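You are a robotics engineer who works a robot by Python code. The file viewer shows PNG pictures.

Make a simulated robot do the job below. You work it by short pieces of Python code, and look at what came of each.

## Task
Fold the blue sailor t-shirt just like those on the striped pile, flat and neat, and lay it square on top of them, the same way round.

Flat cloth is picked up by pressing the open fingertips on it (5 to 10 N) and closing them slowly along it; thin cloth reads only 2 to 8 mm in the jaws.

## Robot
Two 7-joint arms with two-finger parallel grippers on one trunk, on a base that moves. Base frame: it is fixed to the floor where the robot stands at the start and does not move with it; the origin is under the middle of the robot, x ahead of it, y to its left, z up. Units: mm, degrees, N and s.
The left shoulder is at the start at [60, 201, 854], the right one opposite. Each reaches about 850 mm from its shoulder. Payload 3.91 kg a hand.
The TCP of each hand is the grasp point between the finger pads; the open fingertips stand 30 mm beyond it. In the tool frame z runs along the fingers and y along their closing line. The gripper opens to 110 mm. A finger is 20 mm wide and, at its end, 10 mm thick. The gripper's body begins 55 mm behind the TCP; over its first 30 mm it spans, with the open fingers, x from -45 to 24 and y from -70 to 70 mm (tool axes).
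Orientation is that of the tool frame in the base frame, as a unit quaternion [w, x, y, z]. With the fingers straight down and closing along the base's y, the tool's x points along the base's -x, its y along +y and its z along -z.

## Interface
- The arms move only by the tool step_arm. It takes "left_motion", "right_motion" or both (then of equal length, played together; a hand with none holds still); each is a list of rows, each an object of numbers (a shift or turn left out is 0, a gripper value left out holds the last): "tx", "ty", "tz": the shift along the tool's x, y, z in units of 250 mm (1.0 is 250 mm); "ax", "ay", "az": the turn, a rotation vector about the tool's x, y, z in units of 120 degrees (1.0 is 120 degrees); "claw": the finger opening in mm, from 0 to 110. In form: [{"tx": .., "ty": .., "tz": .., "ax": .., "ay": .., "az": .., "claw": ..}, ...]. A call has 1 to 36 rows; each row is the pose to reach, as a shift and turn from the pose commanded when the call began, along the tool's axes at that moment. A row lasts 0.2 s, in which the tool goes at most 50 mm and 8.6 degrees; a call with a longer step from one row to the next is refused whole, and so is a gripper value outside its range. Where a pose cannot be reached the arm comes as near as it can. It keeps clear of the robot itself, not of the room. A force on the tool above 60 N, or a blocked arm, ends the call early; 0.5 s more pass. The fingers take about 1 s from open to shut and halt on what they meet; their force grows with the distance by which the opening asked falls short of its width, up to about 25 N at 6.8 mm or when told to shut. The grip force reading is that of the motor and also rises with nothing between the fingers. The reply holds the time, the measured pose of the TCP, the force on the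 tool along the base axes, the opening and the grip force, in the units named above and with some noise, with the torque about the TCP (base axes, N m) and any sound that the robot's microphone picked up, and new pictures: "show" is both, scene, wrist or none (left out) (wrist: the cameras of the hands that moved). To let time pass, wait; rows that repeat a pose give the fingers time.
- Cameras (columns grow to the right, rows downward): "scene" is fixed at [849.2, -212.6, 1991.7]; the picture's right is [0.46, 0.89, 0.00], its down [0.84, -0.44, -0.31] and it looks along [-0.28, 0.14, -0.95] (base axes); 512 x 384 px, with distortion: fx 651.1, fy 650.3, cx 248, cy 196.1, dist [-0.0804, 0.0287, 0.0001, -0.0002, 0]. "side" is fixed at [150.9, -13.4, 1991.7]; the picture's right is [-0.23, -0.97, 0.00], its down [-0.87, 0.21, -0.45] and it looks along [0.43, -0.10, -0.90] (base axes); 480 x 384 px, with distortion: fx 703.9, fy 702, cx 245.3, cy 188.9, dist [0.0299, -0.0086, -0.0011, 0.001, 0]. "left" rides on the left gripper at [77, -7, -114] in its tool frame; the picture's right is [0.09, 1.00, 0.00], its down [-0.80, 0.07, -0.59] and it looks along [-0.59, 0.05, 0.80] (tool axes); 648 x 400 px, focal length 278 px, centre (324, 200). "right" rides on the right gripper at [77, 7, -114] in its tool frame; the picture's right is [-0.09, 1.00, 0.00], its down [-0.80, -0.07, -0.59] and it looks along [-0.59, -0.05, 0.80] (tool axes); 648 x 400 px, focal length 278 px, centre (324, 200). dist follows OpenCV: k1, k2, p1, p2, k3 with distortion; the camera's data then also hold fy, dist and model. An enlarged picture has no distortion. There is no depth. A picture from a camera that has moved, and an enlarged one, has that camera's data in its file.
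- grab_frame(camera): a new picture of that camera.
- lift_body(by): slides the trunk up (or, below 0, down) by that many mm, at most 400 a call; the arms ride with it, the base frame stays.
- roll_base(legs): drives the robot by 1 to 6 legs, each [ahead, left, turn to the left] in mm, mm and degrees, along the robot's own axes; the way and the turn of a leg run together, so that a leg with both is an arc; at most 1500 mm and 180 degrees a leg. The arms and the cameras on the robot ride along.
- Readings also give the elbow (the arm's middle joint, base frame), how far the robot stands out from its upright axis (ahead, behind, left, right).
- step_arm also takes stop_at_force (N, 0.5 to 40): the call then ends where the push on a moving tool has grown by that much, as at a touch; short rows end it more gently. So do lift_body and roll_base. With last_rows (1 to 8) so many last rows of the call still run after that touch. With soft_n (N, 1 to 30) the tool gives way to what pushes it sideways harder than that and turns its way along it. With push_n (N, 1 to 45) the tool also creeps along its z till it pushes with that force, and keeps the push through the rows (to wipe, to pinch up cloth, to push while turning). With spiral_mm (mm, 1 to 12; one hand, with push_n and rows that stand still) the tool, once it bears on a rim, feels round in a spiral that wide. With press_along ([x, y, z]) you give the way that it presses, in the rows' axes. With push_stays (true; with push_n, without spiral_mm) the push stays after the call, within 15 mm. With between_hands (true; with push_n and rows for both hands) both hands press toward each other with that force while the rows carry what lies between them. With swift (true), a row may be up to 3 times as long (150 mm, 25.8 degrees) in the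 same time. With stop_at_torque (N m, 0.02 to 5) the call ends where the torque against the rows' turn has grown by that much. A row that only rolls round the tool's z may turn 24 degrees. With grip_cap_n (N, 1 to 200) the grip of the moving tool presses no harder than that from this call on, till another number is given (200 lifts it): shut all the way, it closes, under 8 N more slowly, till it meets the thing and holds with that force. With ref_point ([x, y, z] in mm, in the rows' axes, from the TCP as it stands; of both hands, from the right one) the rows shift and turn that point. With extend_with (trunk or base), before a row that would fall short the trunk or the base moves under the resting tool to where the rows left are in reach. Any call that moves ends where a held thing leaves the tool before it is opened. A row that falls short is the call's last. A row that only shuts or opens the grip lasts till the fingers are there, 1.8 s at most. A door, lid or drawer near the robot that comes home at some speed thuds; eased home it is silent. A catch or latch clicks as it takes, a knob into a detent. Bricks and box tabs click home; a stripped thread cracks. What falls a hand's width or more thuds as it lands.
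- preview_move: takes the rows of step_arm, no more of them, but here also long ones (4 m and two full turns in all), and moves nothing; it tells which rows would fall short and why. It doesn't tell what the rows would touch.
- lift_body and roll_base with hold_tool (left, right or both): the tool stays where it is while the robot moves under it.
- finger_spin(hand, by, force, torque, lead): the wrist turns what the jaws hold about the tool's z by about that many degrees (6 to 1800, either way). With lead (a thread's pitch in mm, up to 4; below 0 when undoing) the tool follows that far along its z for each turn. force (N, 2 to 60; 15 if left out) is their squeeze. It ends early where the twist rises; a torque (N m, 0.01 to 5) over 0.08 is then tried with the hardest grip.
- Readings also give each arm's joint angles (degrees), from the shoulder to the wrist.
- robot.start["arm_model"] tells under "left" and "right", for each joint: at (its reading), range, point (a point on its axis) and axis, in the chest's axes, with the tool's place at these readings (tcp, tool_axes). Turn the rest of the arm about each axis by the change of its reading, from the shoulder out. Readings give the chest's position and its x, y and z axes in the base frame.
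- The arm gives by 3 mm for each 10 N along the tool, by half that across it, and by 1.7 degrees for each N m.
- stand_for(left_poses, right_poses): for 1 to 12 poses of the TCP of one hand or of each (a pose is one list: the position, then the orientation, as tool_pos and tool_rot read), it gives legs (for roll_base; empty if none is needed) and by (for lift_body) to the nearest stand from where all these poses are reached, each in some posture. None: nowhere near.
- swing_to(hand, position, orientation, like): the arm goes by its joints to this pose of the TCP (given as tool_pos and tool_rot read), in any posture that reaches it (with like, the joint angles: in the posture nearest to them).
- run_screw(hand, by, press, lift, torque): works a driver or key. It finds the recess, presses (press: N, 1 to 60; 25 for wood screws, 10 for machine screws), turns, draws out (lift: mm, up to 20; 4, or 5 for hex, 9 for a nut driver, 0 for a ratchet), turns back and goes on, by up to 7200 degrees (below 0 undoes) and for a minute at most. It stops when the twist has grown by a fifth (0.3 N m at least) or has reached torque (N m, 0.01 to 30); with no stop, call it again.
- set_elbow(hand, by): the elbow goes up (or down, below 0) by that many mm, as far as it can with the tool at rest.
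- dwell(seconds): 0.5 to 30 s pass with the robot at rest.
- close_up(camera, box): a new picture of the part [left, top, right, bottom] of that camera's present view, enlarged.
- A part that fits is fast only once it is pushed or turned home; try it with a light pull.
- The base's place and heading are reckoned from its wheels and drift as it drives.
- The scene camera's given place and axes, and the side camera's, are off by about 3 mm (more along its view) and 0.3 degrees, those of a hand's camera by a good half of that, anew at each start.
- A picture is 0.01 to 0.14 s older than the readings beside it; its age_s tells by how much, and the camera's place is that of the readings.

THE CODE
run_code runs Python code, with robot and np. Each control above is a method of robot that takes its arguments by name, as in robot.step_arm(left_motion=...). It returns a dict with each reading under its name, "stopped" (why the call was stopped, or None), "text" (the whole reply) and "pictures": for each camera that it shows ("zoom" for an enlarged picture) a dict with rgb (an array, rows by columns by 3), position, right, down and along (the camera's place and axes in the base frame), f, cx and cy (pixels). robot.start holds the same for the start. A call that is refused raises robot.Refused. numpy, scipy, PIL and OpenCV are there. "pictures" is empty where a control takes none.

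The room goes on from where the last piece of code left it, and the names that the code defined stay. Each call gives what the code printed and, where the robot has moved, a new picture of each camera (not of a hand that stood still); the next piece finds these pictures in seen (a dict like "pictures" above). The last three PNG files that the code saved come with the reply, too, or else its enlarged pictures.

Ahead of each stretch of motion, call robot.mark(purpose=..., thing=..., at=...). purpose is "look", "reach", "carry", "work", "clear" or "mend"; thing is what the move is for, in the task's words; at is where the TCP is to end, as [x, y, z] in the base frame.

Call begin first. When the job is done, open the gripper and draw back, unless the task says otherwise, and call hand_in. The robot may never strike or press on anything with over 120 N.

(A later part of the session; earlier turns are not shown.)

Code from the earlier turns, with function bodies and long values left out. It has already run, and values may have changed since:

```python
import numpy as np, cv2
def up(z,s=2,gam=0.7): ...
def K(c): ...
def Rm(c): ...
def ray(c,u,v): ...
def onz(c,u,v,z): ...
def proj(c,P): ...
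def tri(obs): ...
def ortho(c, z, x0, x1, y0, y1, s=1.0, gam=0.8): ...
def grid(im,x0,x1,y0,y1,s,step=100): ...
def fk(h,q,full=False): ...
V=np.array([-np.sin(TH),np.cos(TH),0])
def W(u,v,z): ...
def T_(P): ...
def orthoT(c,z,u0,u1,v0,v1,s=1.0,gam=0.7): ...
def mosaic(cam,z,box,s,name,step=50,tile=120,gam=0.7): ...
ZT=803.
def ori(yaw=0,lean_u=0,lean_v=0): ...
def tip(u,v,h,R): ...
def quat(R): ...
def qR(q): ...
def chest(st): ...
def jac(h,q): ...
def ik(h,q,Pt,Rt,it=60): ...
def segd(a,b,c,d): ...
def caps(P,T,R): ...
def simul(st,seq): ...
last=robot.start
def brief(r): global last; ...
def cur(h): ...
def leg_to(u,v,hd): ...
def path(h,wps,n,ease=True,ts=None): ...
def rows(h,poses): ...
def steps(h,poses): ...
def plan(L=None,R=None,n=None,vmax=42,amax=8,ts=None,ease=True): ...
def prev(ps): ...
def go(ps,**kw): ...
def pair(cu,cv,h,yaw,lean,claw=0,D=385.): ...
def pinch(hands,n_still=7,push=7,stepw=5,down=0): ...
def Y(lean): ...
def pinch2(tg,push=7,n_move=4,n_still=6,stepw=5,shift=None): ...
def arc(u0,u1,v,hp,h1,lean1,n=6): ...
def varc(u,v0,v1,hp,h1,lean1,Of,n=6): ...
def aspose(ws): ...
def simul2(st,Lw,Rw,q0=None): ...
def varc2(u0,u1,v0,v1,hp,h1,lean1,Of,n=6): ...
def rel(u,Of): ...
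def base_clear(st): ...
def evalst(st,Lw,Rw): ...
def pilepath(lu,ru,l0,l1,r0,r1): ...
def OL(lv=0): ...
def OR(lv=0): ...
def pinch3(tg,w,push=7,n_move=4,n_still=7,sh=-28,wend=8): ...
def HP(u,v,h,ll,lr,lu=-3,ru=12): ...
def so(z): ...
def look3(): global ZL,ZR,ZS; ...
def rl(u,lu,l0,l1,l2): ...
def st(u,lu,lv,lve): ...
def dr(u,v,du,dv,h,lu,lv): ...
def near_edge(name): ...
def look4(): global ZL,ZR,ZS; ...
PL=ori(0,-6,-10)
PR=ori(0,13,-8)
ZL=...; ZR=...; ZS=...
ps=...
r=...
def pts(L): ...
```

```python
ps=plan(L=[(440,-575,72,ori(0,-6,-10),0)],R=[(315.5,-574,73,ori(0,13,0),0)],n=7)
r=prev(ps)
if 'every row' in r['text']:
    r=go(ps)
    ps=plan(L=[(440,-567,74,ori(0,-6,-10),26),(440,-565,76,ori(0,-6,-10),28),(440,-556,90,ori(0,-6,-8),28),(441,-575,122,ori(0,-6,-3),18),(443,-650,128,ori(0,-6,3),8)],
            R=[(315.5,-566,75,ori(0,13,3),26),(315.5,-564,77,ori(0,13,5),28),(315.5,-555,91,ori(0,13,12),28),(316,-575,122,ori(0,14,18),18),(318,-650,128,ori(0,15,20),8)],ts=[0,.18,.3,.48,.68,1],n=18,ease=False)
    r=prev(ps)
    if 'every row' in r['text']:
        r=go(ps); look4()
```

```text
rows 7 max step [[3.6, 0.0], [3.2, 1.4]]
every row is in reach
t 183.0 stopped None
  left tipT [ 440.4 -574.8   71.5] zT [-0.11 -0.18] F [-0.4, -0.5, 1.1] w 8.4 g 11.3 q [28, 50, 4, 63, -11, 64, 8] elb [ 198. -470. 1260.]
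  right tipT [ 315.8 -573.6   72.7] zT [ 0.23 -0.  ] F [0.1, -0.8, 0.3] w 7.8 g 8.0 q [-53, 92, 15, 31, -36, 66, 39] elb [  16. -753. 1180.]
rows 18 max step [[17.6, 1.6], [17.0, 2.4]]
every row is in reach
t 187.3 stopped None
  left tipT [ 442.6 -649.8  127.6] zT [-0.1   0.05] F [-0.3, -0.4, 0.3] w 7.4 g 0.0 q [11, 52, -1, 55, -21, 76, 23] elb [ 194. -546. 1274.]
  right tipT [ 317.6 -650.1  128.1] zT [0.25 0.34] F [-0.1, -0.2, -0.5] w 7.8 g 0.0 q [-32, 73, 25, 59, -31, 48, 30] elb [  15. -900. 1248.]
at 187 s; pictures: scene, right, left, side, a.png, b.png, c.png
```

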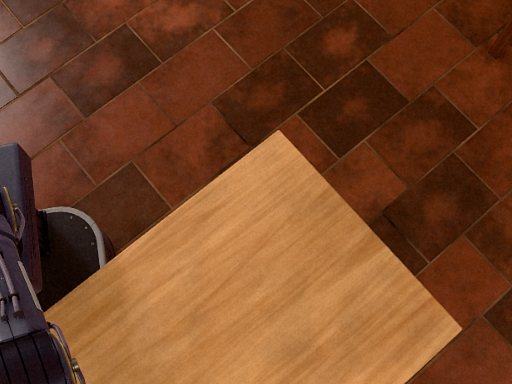

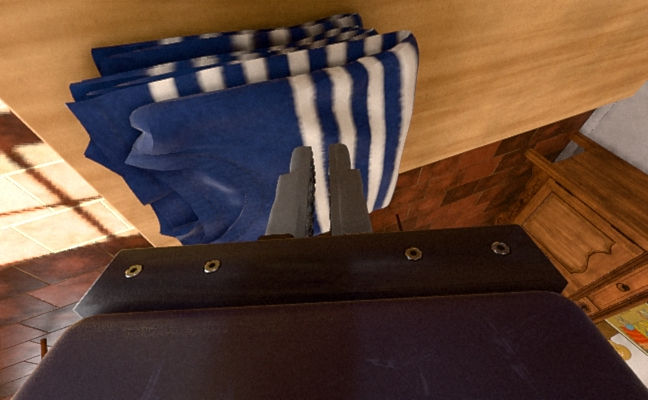

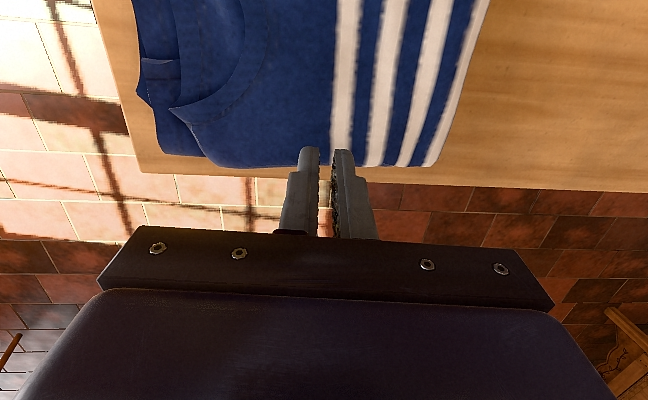

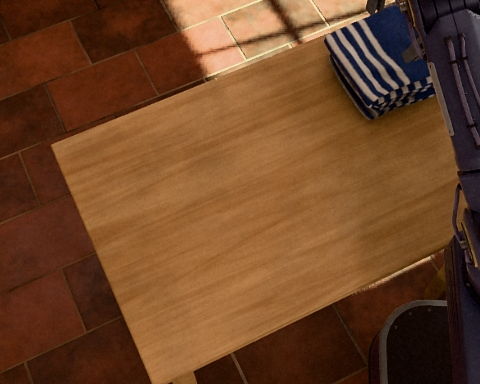

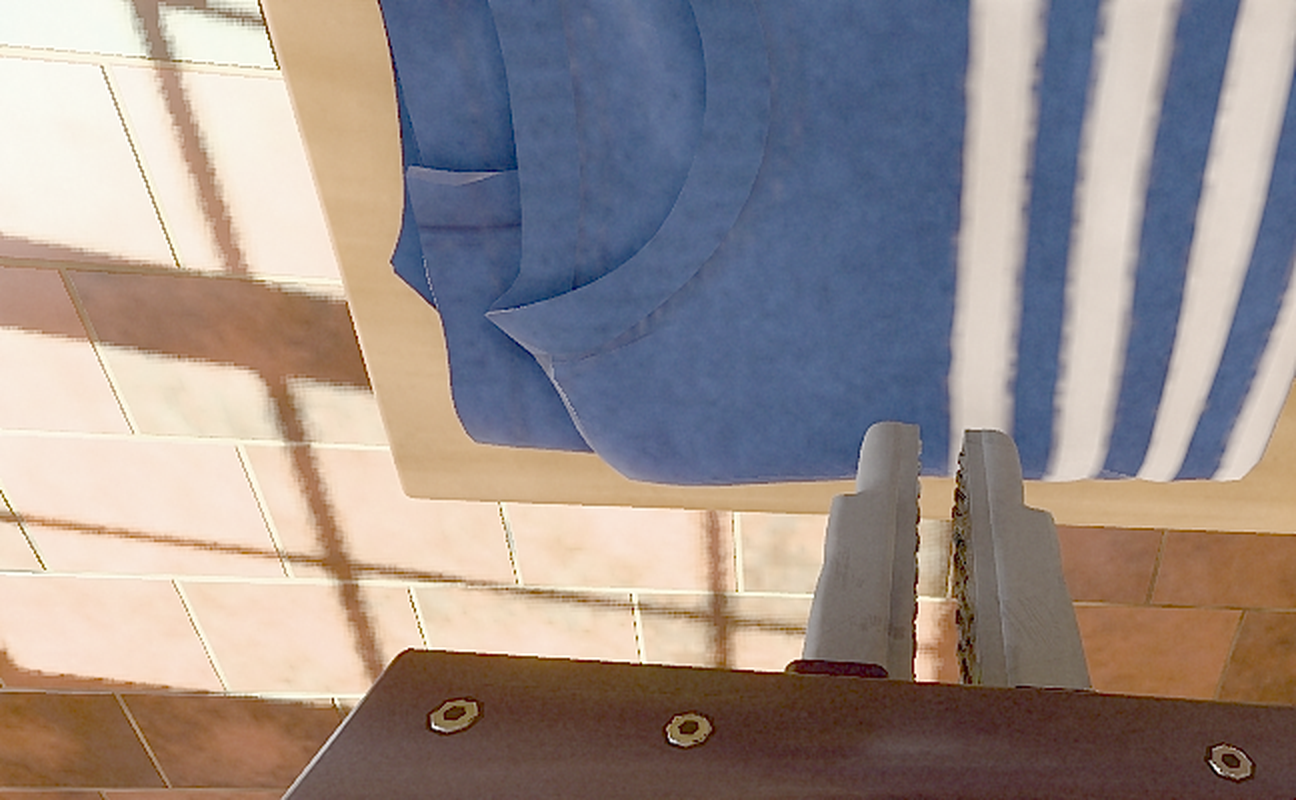

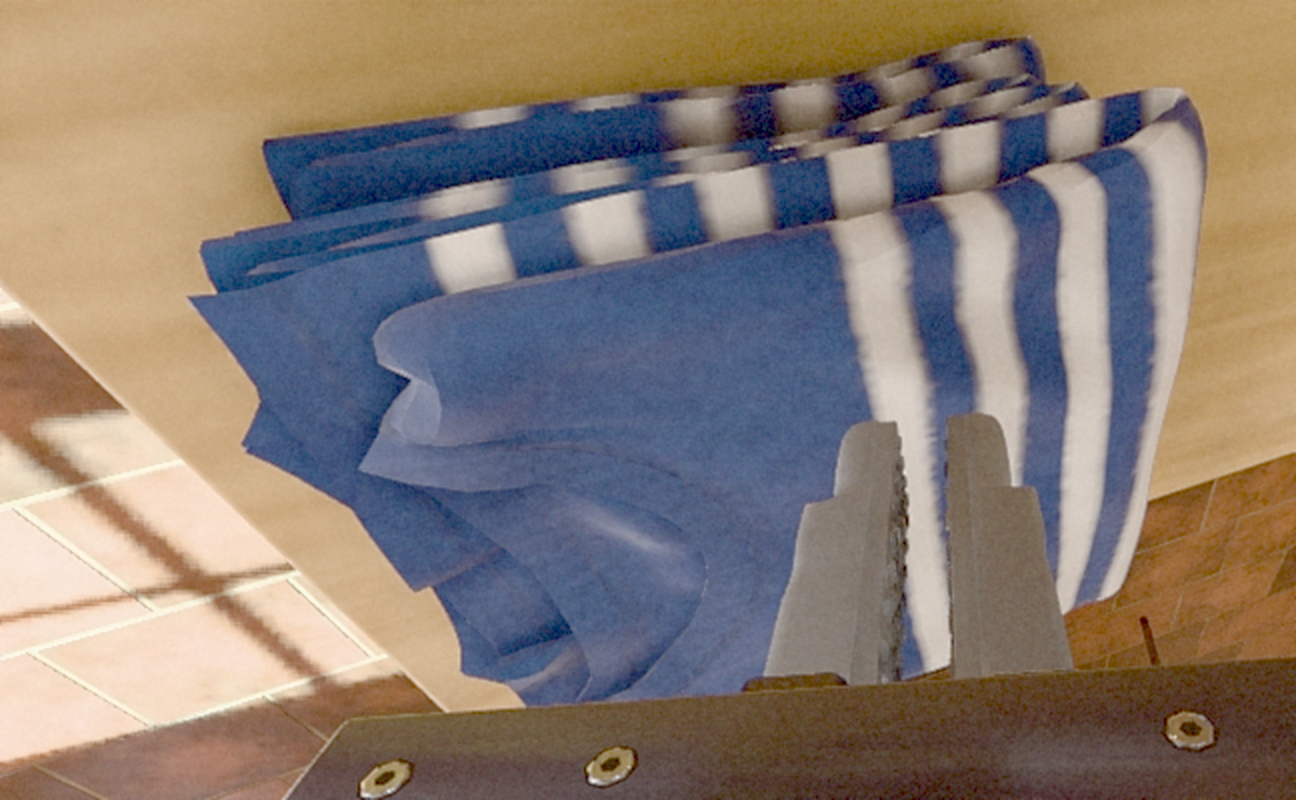

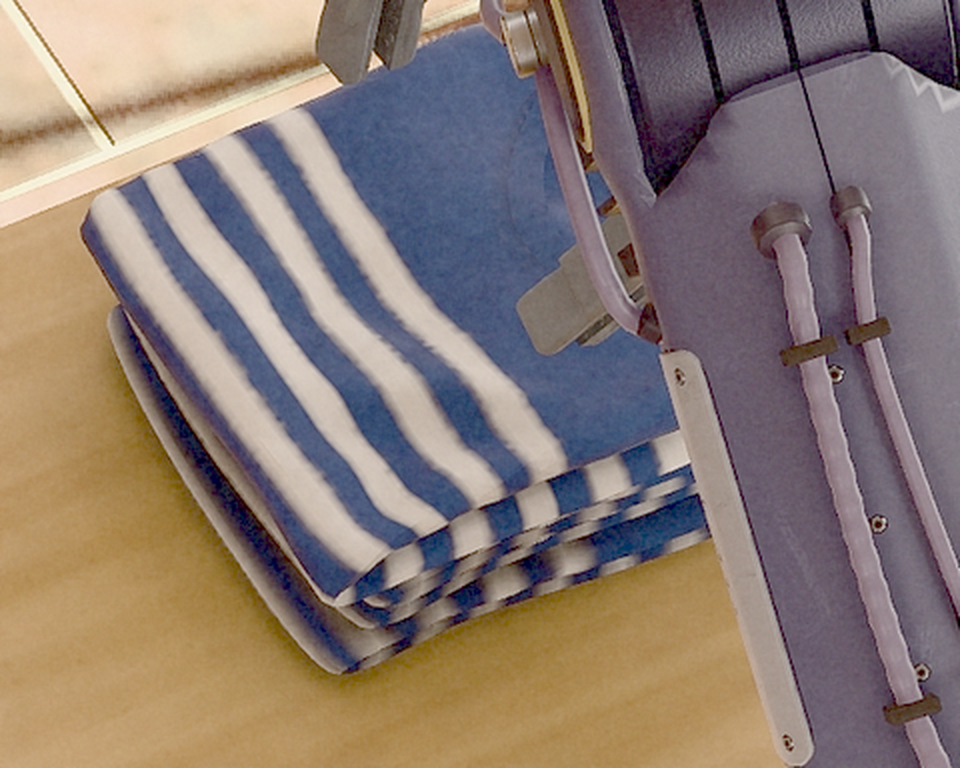

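```python
for n_,obs in [('far fold',[(ZL,1240,479),(so(ZS),105,192)]),('near fold',[(ZR,1183,92),(so(ZS),340,603)]),('near stripe1',[(ZR,829,222),(so(ZS),570,470)]),('far stripe2',[(ZL,1045,480),(so(ZS),235,136)]),('low a',[(ZR,937,138),(so(ZS),495,547)]),('near flap end',[(ZL,380,5),(ZR,415,590)]),('far flap end',[(ZL,410,167),(ZR,463,672)])]:
    P,e=tri([(c,a/2,b/2) for c,a,b in obs]); print(n_,(T_(P)-[0,0,ZT]).round(1),e)
pts([('near hem corner',ZR,(189,297),56),('pile hem corner',ZR,(202,242),40),('last stripe',ZR,(425,240),61),('near tip',ZR,(360,469),80),('near shoulder',ZR,(385,322),75),('far stripe1',ZL,(948,470),84),('far tip',ZL,(486,313),80),('far hem',ZL,(472,440),62),('far shoulder',ZL,(630,478),78),('pile tip',ZL,(392,263),47),('pile tip near',ZR,(244,447),47)])
```

```text
far fold [ 461.  -563.9   84.8] [array([-0.3, -1.9]), array([-0.8, -1.2])]
near fold [ 285.7 -560.6   66.6] [array([0.1, 1.1]), array([0.3, 0.6])]
near stripe1 [ 293.  -652.7   76.6] [array([0.4, 1.8]), array([0.4, 1. ])]
far stripe2 [ 463.9 -617.1   84.3] [array([-0.6, -3. ]), array([-1.4, -1.9])]
low a [ 285.9 -621.8   61.5] [array([-0.2, -0.8]), array([-0.2, -0.4])]
near flap end [ 373.9 -775.7   61.6] [array([-9.2, -1.2]), array([ 5.9, -3.5])]
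far flap end [ 404.6 -776.    67.4] [array([-13.3,  -0.9]), array([ 8.2, -5.3])]
near hem corner [[292.0, -781.0], [289.0, -778.0], [287.0, -775.0]]
pile hem corner [[288.0, -779.0], [286.0, -776.0], [284.0, -774.0]]
last stripe [[288.0, -733.0], [286.0, -732.0], [283.0, -731.0]]
near tip [[325.0, -765.0], [321.0, -762.0], [316.0, -759.0]]
near shoulder [[296.0, -745.0], [293.0, -743.0], [290.0, -741.0]]
far stripe1 [[467.0, -642.0], [464.0, -643.0], [462.0, -643.0]]
far tip [[435.0, -757.0], [433.0, -754.0], [431.0, -752.0]]
far hem [[475.0, -775.0], [473.0, -773.0], [470.0, -770.0]]
far shoulder [[477.0, -728.0], [474.0, -726.0], [471.0, -725.0]]
pile tip [[431.0, -794.0], [430.0, -790.0], [429.0, -787.0]]
pile tip near [[333.0, -798.0], [330.0, -795.0], [326.0, -792.0]]
at 187 s; pictures: none, as the robot has not moved
```

```python
robot.mark(purpose='mend',thing='top half of the t-shirt, square on the pile',at=W(448,-728,ZT+104).round().tolist())
RL_=ori(0,-6,9); RR_=ori(0,15,20)
ps=plan(L=[(444,-684,108,RL_,6),(444,-690,79,RL_,6),(444,-694,74,RL_,6),(444,-718,74,RL_,6)],
        R=[(317,-692,106,RR_,6),(317,-699,79,RR_,6),(317,-703,76,RR_,6),(317,-722,76,RR_,6)],ts=[0,.25,.5,.6,1],n=17)
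r=prev(ps)
if 'every row' in r['text']:
    r=go(ps)
    ZL=robot.close_up(camera='left',box=[130,0,580,260])['pictures']['zoom']; up(ZL,2,0.45).save('a.png')
    ZR=robot.close_up(camera='right',box=[130,0,580,260])['pictures']['zoom']; up(ZR,2,0.45).save('b.png')
    ZS=robot.close_up(camera='side',box=[310,0,480,136])['pictures']['zoom']; up(ZS,2,0.45).save('c.png')
```

```text
rows 17 max step [[12.5, 1.8], [14.0, 0.1]]
every row is in reach
t 191.9 stopped None
  left tipT [ 443.7 -718.8   74.1] zT [-0.11  0.15] F [-0.2, 0.4, 0.7] w 5.3 g 0.1 q [4, 66, -3, 44, -23, 79, 30] elb [ 209. -612. 1220.]
  right tipT [ 317.5 -721.6   75.6] zT [0.25 0.34] F [0.0, -0.1, 0.1] w 5.3 g 0.0 q [-23, 74, 24, 65, -32, 41, 23] elb [  16. -948. 1230.]
at 192 s; pictures: scene, right, left, side, a.png, b.png, c.png
```

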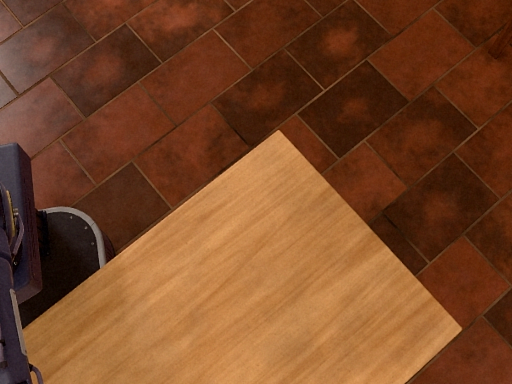

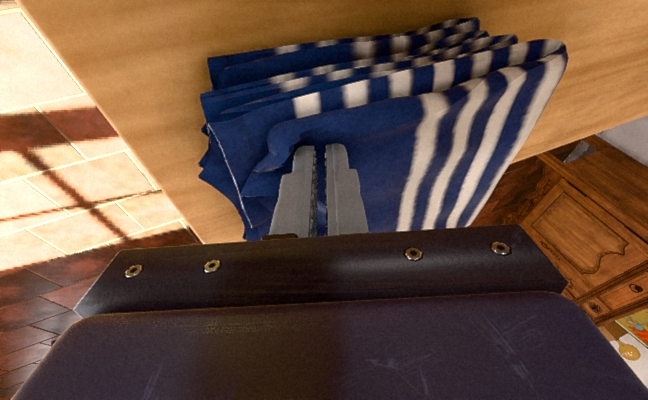

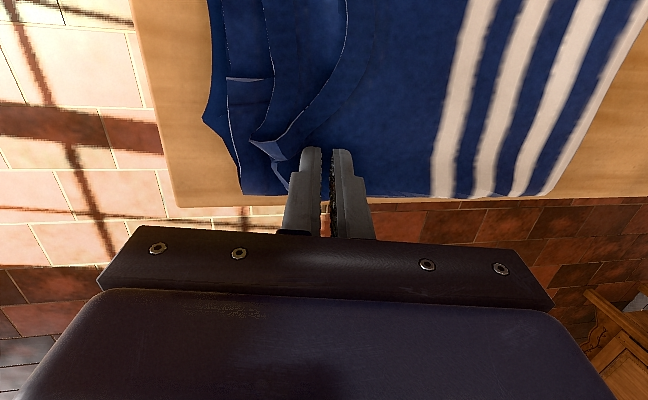

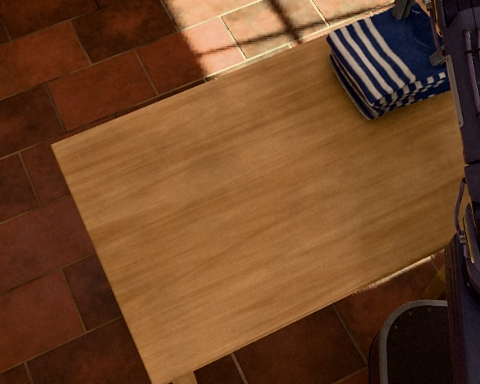

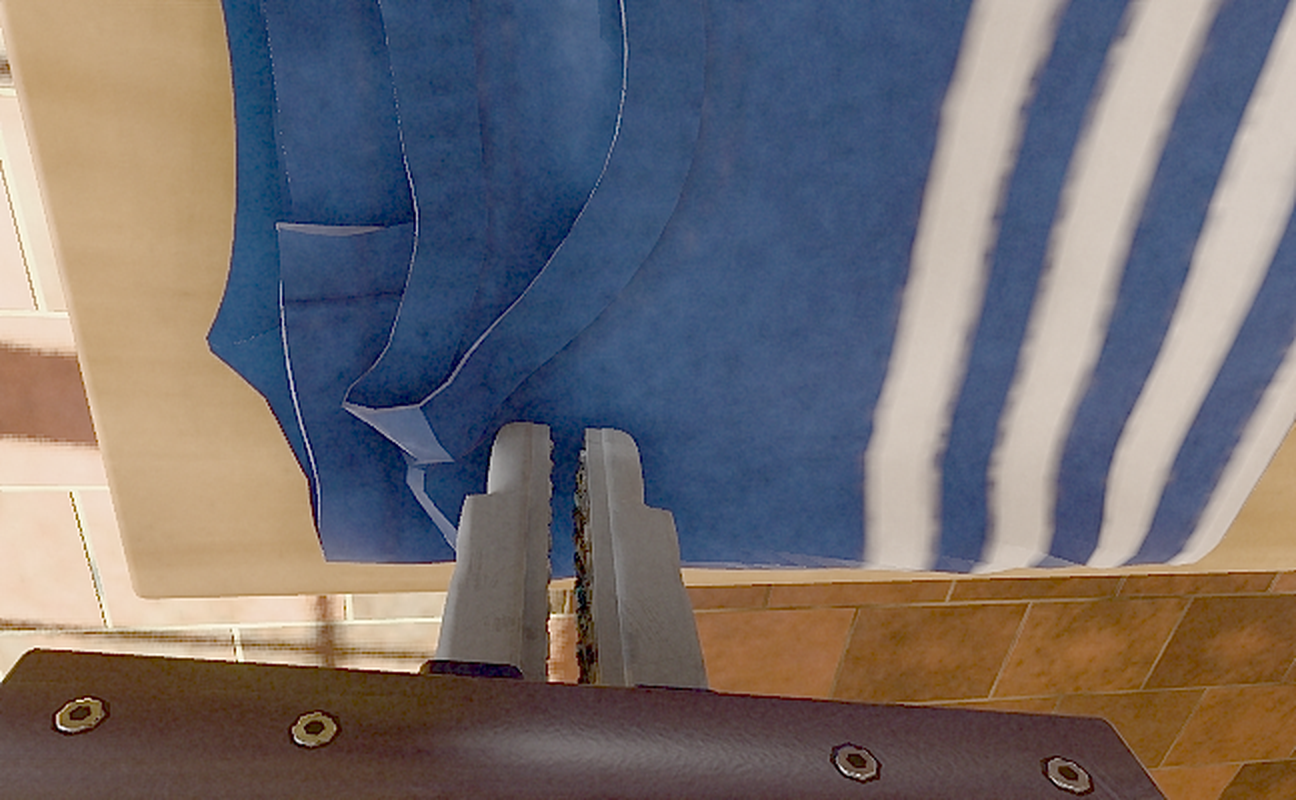

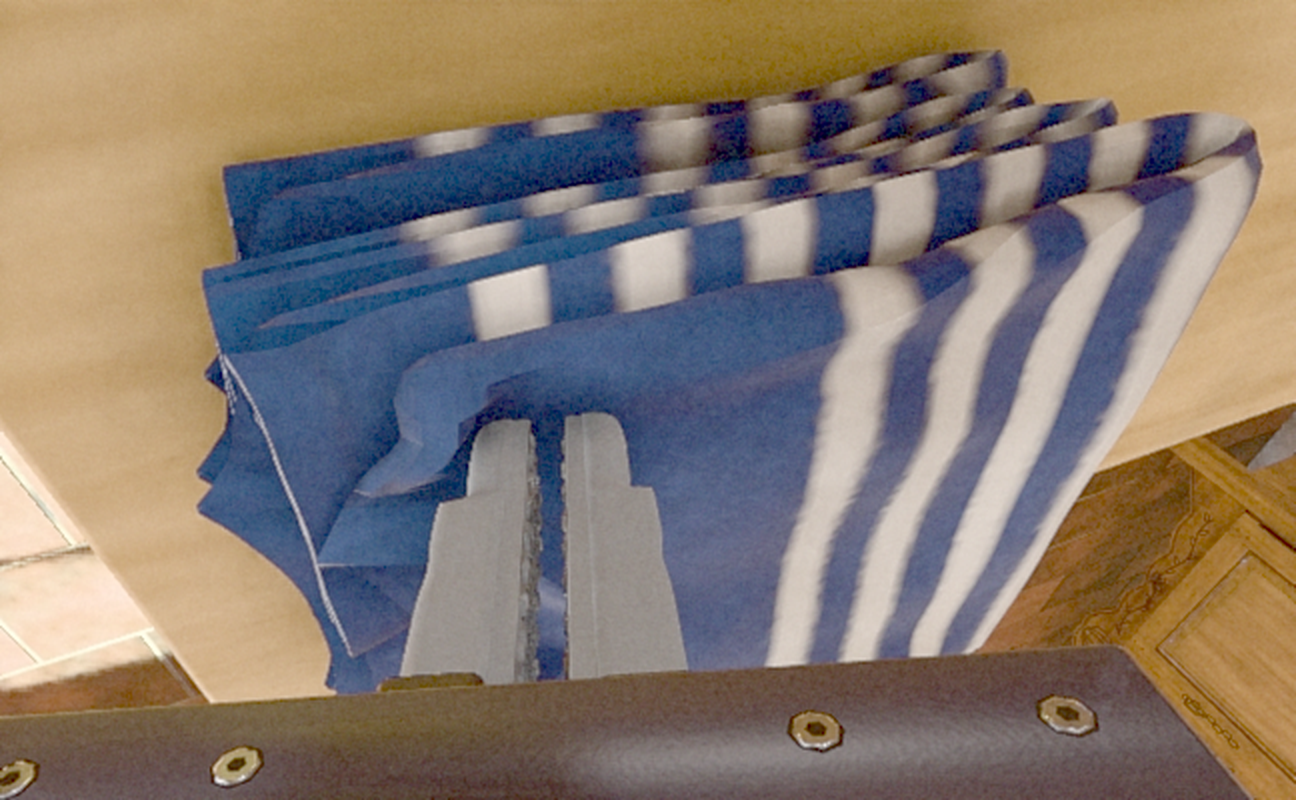

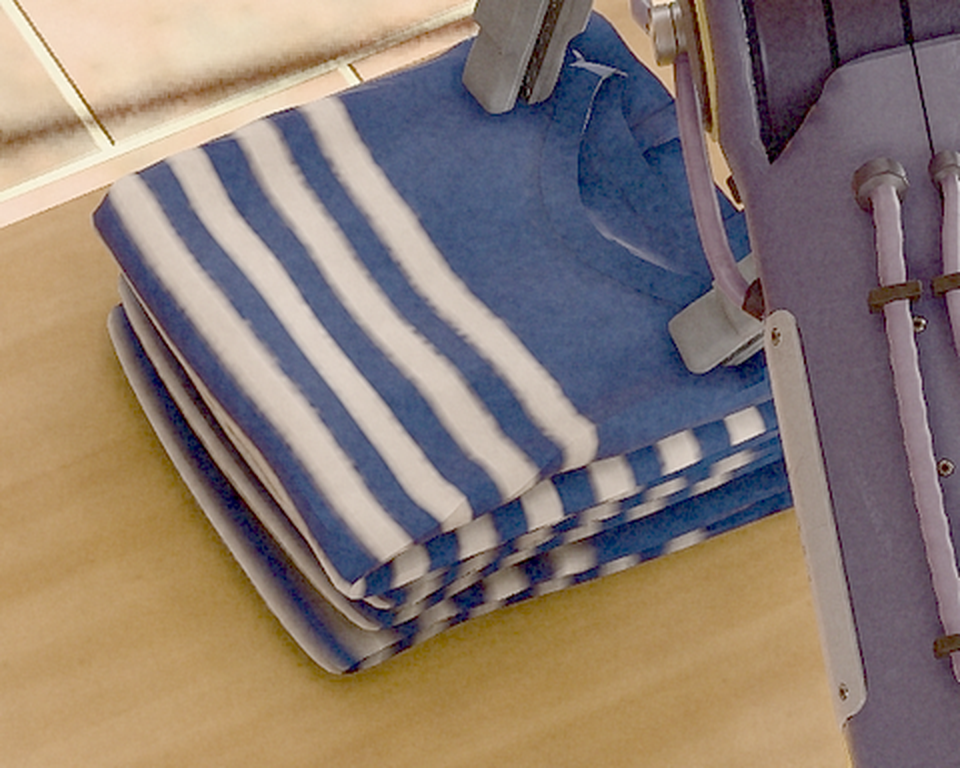

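```python
print(last['text'][:1500])
look4()
```

```text
time: 191.9
left_tool_pos: [994.6, -526.5, 906.6]
left_tool_rot: [-0.061, -0.105, 0.99, 0.069]
left_wrist_force: [-0.2, 0.4, 0.7]
left_torque: [-0.04, -0.01, -0.01]
left_gripper_width: 5.3
left_grip_force: 0.1
left_joint angles: [4.5, 65.7, -3.4, 43.7, -22.8, 79.0, 30.3]
left_elbow: [739.0, -468.0, 1220.0]
right_tool_pos: [862.5, -563.7, 905.8]
right_tool_rot: [0.111, -0.104, 0.971, 0.186]
right_wrist_force: [0.0, -0.1, 0.1]
right_torque: [0.07, -0.03, 0.01]
right_gripper_width: 5.3
right_grip_force: 0.0
right_joint angles: [-22.8, 73.6, 23.8, 65.4, -31.8, 41.2, 23.3]
right_elbow: [621.0, -837.0, 1230.0]
left joints allow a turn about the tool's z of: [210.0, -150.0]
right joints allow a turn about the tool's z of: [190.0, -210.0]
trunk travel left (down, up): [-542.0, 48.0]
robot x, y, heading: [309.3, -623.9, -16.4]
stands out: [710.0, 290.0, 340.0, 290.0]
chest position: [313.5, -623.7, 1097.1]
chest axes: [[0.9587, -0.2844, -0.0029], [0.2844, 0.9587, -0.001], [0.003, 0.0001, 1.0]]
at 192 s; pictures: a.png, b.png, c.png
```

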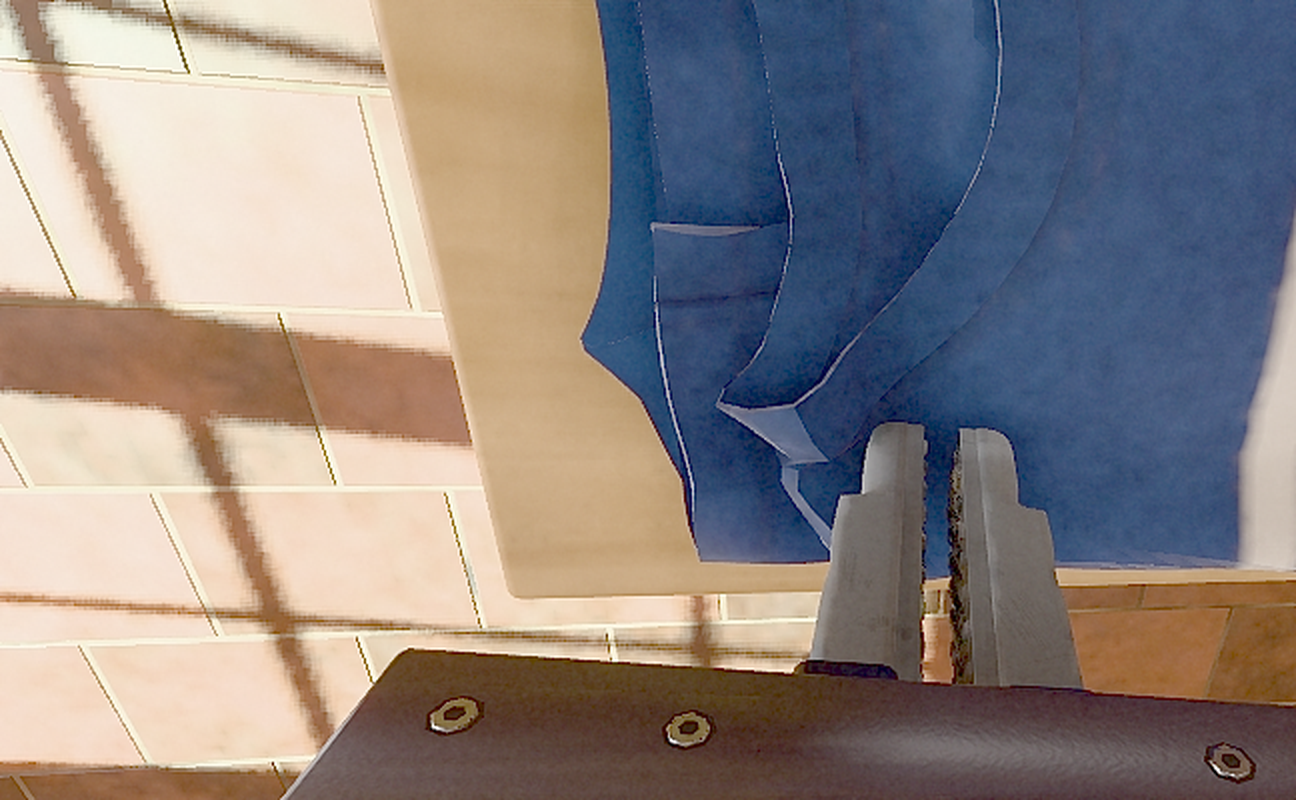

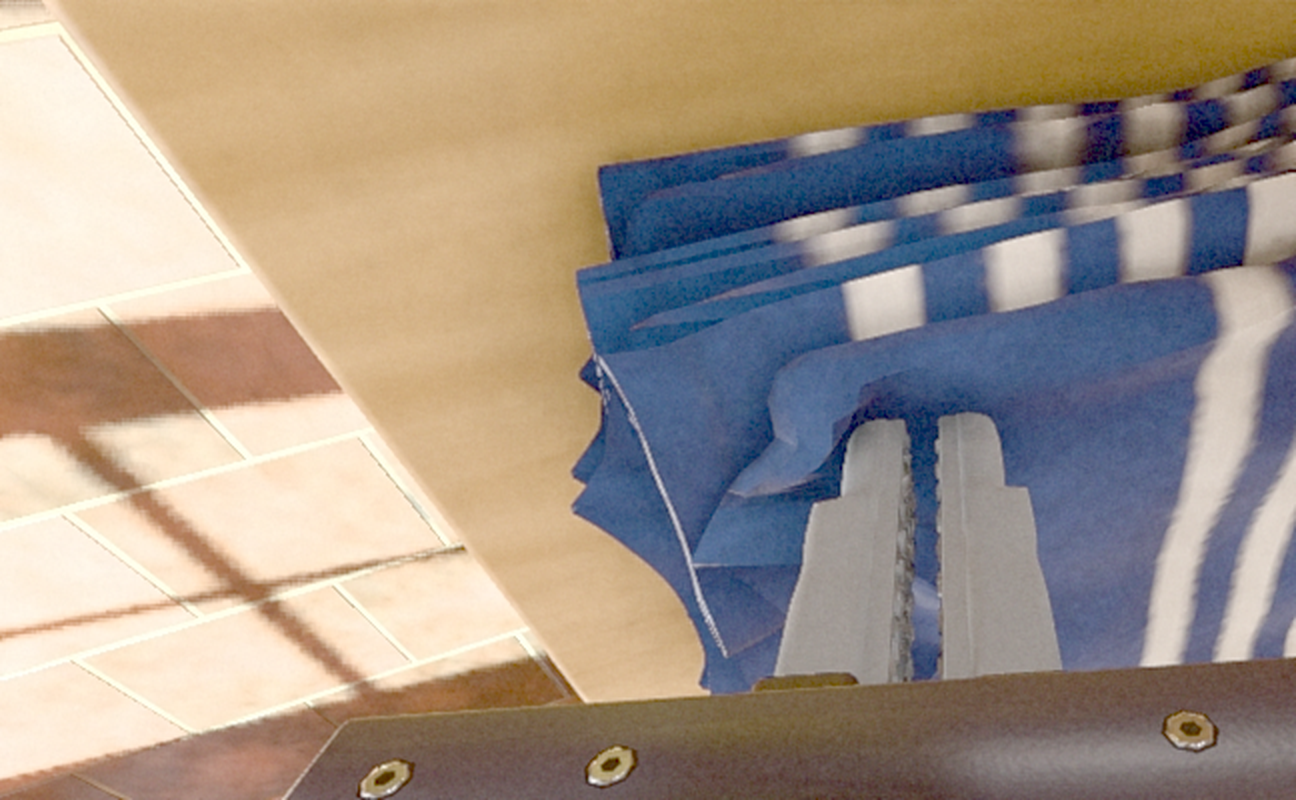

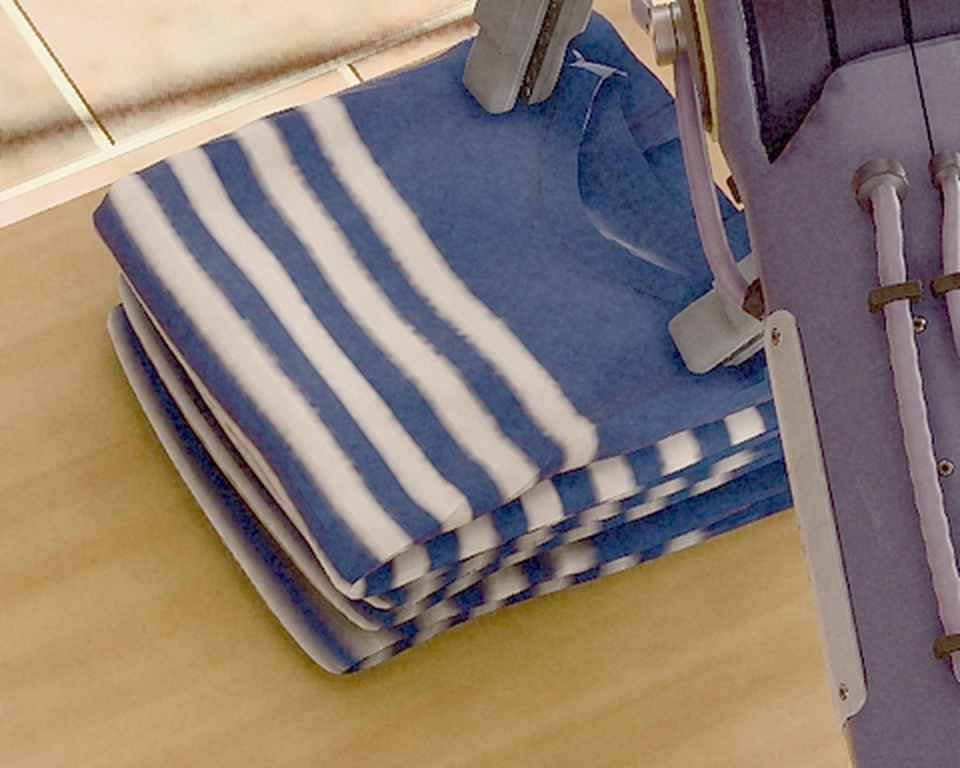

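```python
for h in ('left','right'):
    p,R=cur(h); print(h,T_(p+30*R[:,2]))
pts([('foldnear',so(ZS),(352,588),75),('foldfar',so(ZS),(96,215),75),('foldmid',so(ZS),(215,425),75),('s1 near',so(ZS),(597,440),75),('s1 far',so(ZS),(335,98),75),
('hemnear',ZR,(598,355),60),('hemfar',ZL,(700,560),60),('hemmid',ZL,(655,230),60),('collarL',ZL,(720,403),85),('collarR',ZR,(730,492),85)])
```

```text
left [ 443.66519486 -718.77457775  877.10912008]
right [ 317.48842578 -721.56673012  878.61340511]
foldnear [[288.0, -566.0], [285.0, -563.0], [282.0, -561.0]]
foldfar [[463.0, -564.0], [459.0, -561.0], [455.0, -558.0]]
foldmid [[366.0, -557.0], [363.0, -555.0], [359.0, -552.0]]
s1 near [[304.0, -672.0], [301.0, -669.0], [298.0, -665.0]]
s1 far [[472.0, -666.0], [468.0, -663.0], [464.0, -659.0]]
hemnear [[292.0, -776.0], [288.0, -775.0], [284.0, -775.0]]
hemfar [[479.0, -769.0], [476.0, -769.0], [472.0, -768.0]]
hemmid [[407.0, -773.0], [407.0, -772.0], [406.0, -771.0]]
collarL [[432.0, -761.0], [430.0, -760.0], [428.0, -760.0]]
collarR [[309.0, -761.0], [303.0, -761.0], [298.0, -761.0]]
at 192 s; pictures: none, as the robot has not moved
```

```python
robot.mark(purpose='mend',thing='blue sailor t-shirt: ease it square on the pile',at=(W(443.7,-730,ZT+130)-30*RL_[:,2]).round().tolist())
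ps=plan(L=[(443.7,-724.5,74,RL_,6),(443.7,-730,74.5,RL_,6),(443.7,-731,90,RL_,6),(443,-730,130,RL_,6)],
        R=[(317.5,-727,75.5,RR_,6),(317.5,-732.5,76,RR_,6),(317.5,-733.5,91,RR_,6),(317,-732,131,RR_,6)],ts=[0,0.25,0.5,0.72,1],n=12)
r=prev(ps)
if 'every row' in r['text']:
    go(ps)
    look4()
```

```text
rows 12 max step [[14.7, 0.2], [14.7, 0.0]]
every row is in reach
t 194.7 stopped None
  left tipT [ 443.2 -729.9  130.8] zT [-0.1   0.16] F [-0.4, 0.1, 0.0] w 5.3 g 0.0 q [2, 63, -4, 40, -22, 86, 30] elb [ 199. -617. 1240.]
  right tipT [ 316.4 -732.7  131. ] zT [0.25 0.34] F [-0.4, 0.1, -0.9] w 5.3 g 0.0 q [-22, 68, 27, 66, -32, 47, 23] elb [   0. -960. 1256.]
at 195 s; pictures: scene, right, left, side, a.png, b.png, c.png
```

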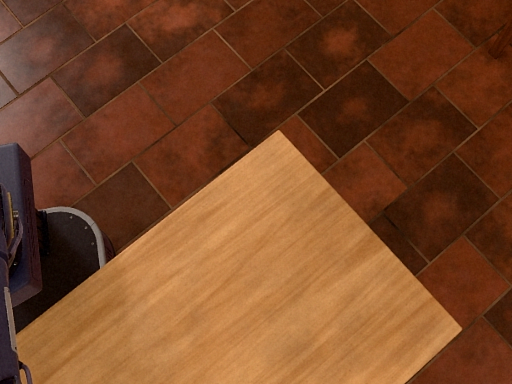

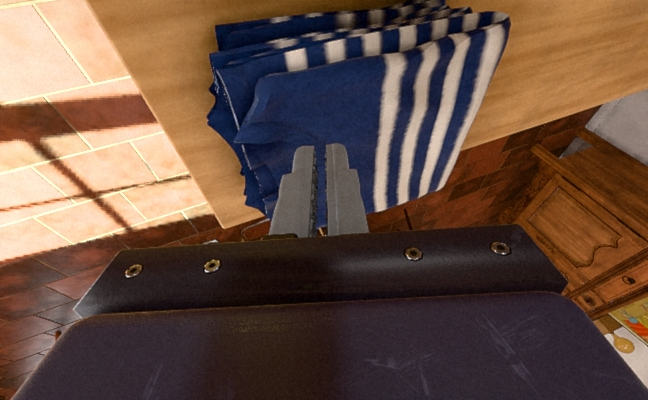

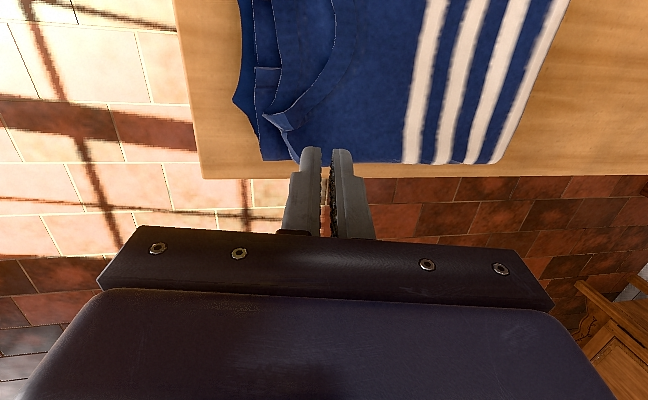

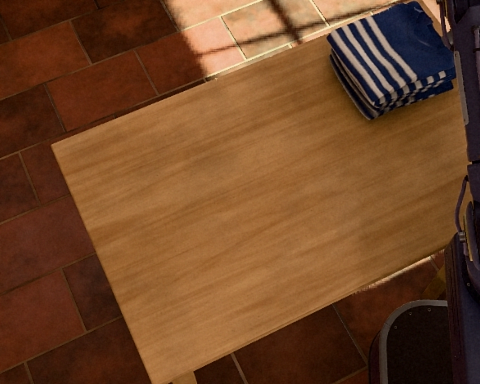

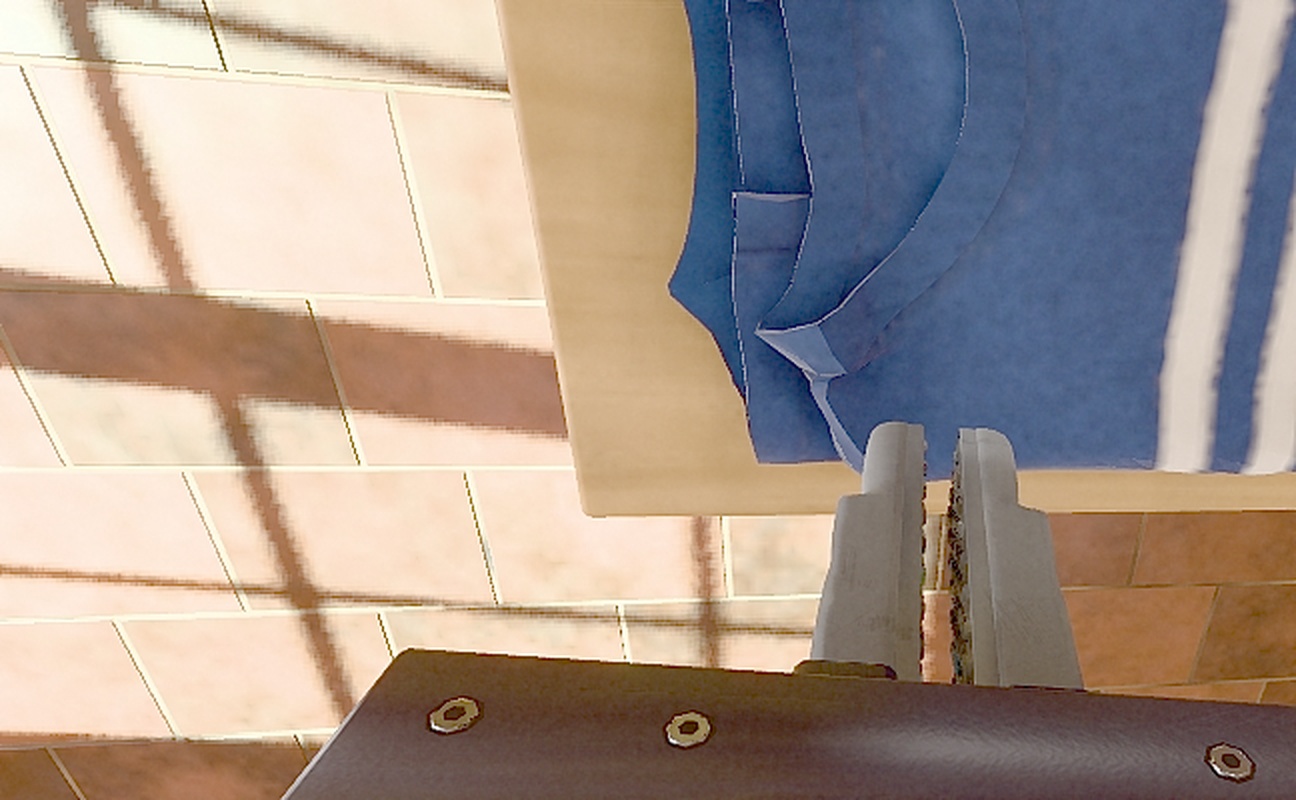

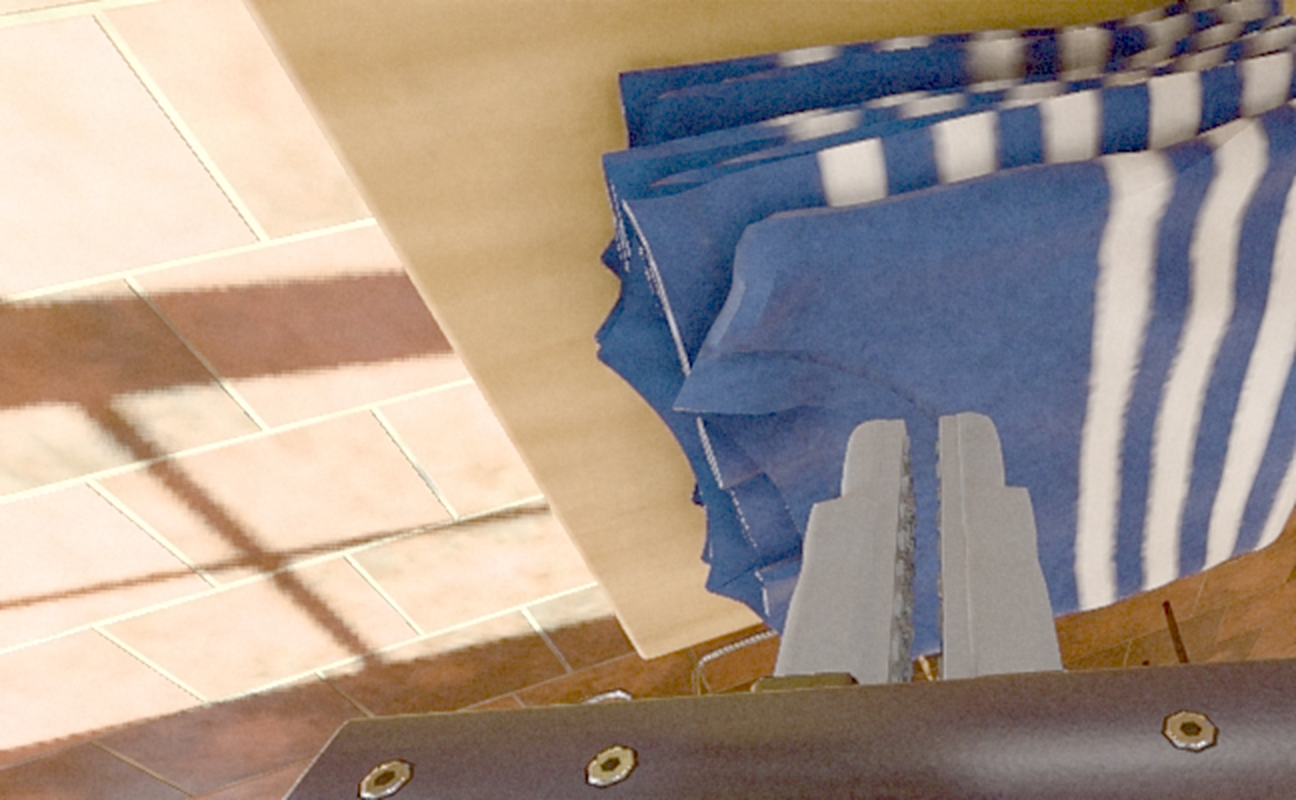

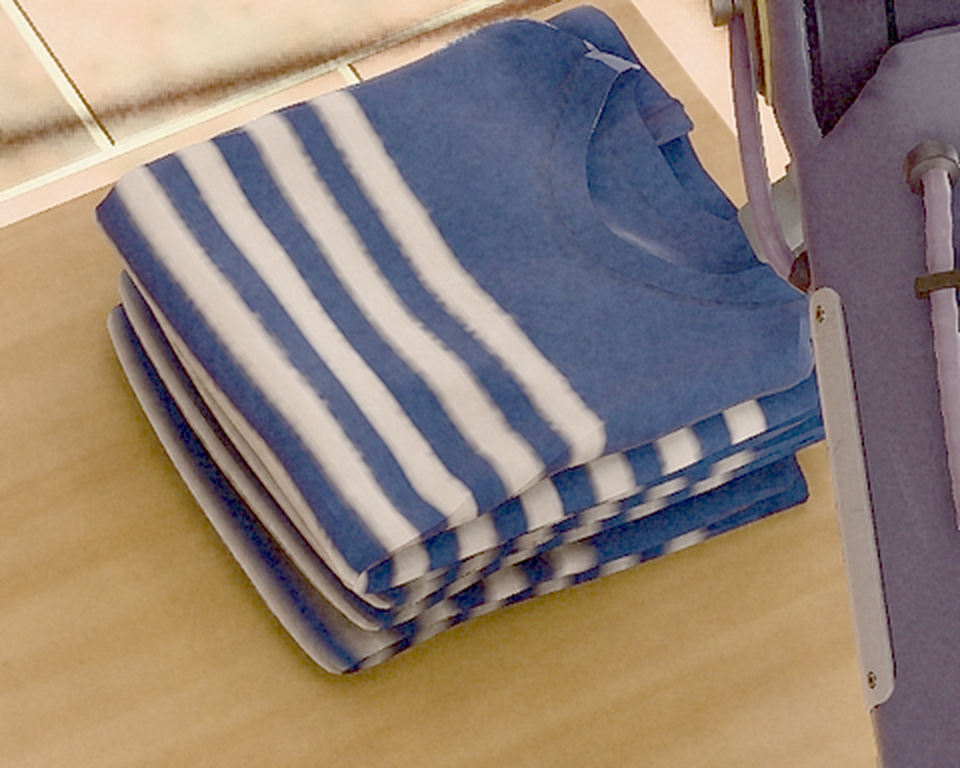

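```python
S=so(ZS)
def t3(n,L):
    r=tri([(c,p[0]/2,p[1]/2) for c,p in L])
    try: print(n, np.round(T_(r[0])-[0,0,ZT],1), r[1])
    except Exception as e: print(n, np.round(T_(r)-[0,0,ZT],1))
t3('collar far',[(ZL,(757,331)),(S,(641,67))])
t3('s1 far',[(ZL,(1160,468)),(S,(345,90))])
t3('s1 near',[(ZR,(1104,157)),(S,(607,440))])
t3('flap',[(ZL,(735,193)),(S,(694,127)),(ZR,(757,574))])
t3('flap2',[(ZL,(735,193)),(ZR,(757,574))])
t3('shoulder near',[(ZR,(748,228)),(S,(812,368))])
t3('pile near bottom',[(ZR,(620,73)),(S,(807,500))])
pts([('foldnear',S,(357,590),75),('foldfar',S,(97,212),75),('foldmid',S,(215,420),75),
('hemnear',ZR,(623,200),62),('hemfar',ZL,(758,462),62),('hemmid',ZL,(735,193),62),('collarL',ZL,(757,331),85),('collarR',ZR,(675,409),85)])
ZR2=robot.close_up(camera='right',box=[330,0,560,160])['pictures']['zoom']; up(ZR2,2,0.45).save('a.png')
ZL2=robot.close_up(camera='left',box=[330,0,648,200])['pictures']['zoom']; up(ZL2,2,0.45).save('b.png')
```

```text
collar far [ 433.  -767.3   76. ] [array([-1.2, -2. ]), array([-1.2, -0.8])]
s1 far [ 461.9 -659.8   89. ] [array([-0.5, -2.9]), array([-1.2, -1.9])]
s1 near [ 294.  -668.2   79.5] [array([0.7, 7.2]), array([1.7, 4.2])]
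flap [ 403.4 -772.2   71.4] [array([-3. , -1.3]), array([-1. ,  0.5]), array([1.2, 0.4])]
flap2 [ 404.  -771.9   70.2] [array([-2.1, -0.1]), array([ 1.4, -0.5])]
shoulder near [ 294.  -751.6   73.1] [array([1.2, 4. ]), array([0.9, 2.2])]
pile near bottom [ 283.9 -766.3   -1.1] [array([1.4, 2.6]), array([1.1, 1.3])]
foldnear [[287.0, -567.0], [284.0, -564.0], [281.0, -562.0]]
foldfar [[464.0, -565.0], [460.0, -562.0], [456.0, -559.0]]
foldmid [[368.0, -558.0], [365.0, -556.0], [361.0, -553.0]]
hemnear [[289.0, -775.0], [286.0, -775.0], [283.0, -775.0]]
hemfar [[477.0, -768.0], [474.0, -768.0], [472.0, -768.0]]
hemmid [[405.0, -772.0], [405.0, -771.0], [404.0, -771.0]]
collarL [[433.0, -767.0], [432.0, -767.0], [430.0, -766.0]]
collarR [[328.0, -779.0], [324.0, -779.0], [319.0, -778.0]]
at 195 s; pictures: a.png, b.png
```

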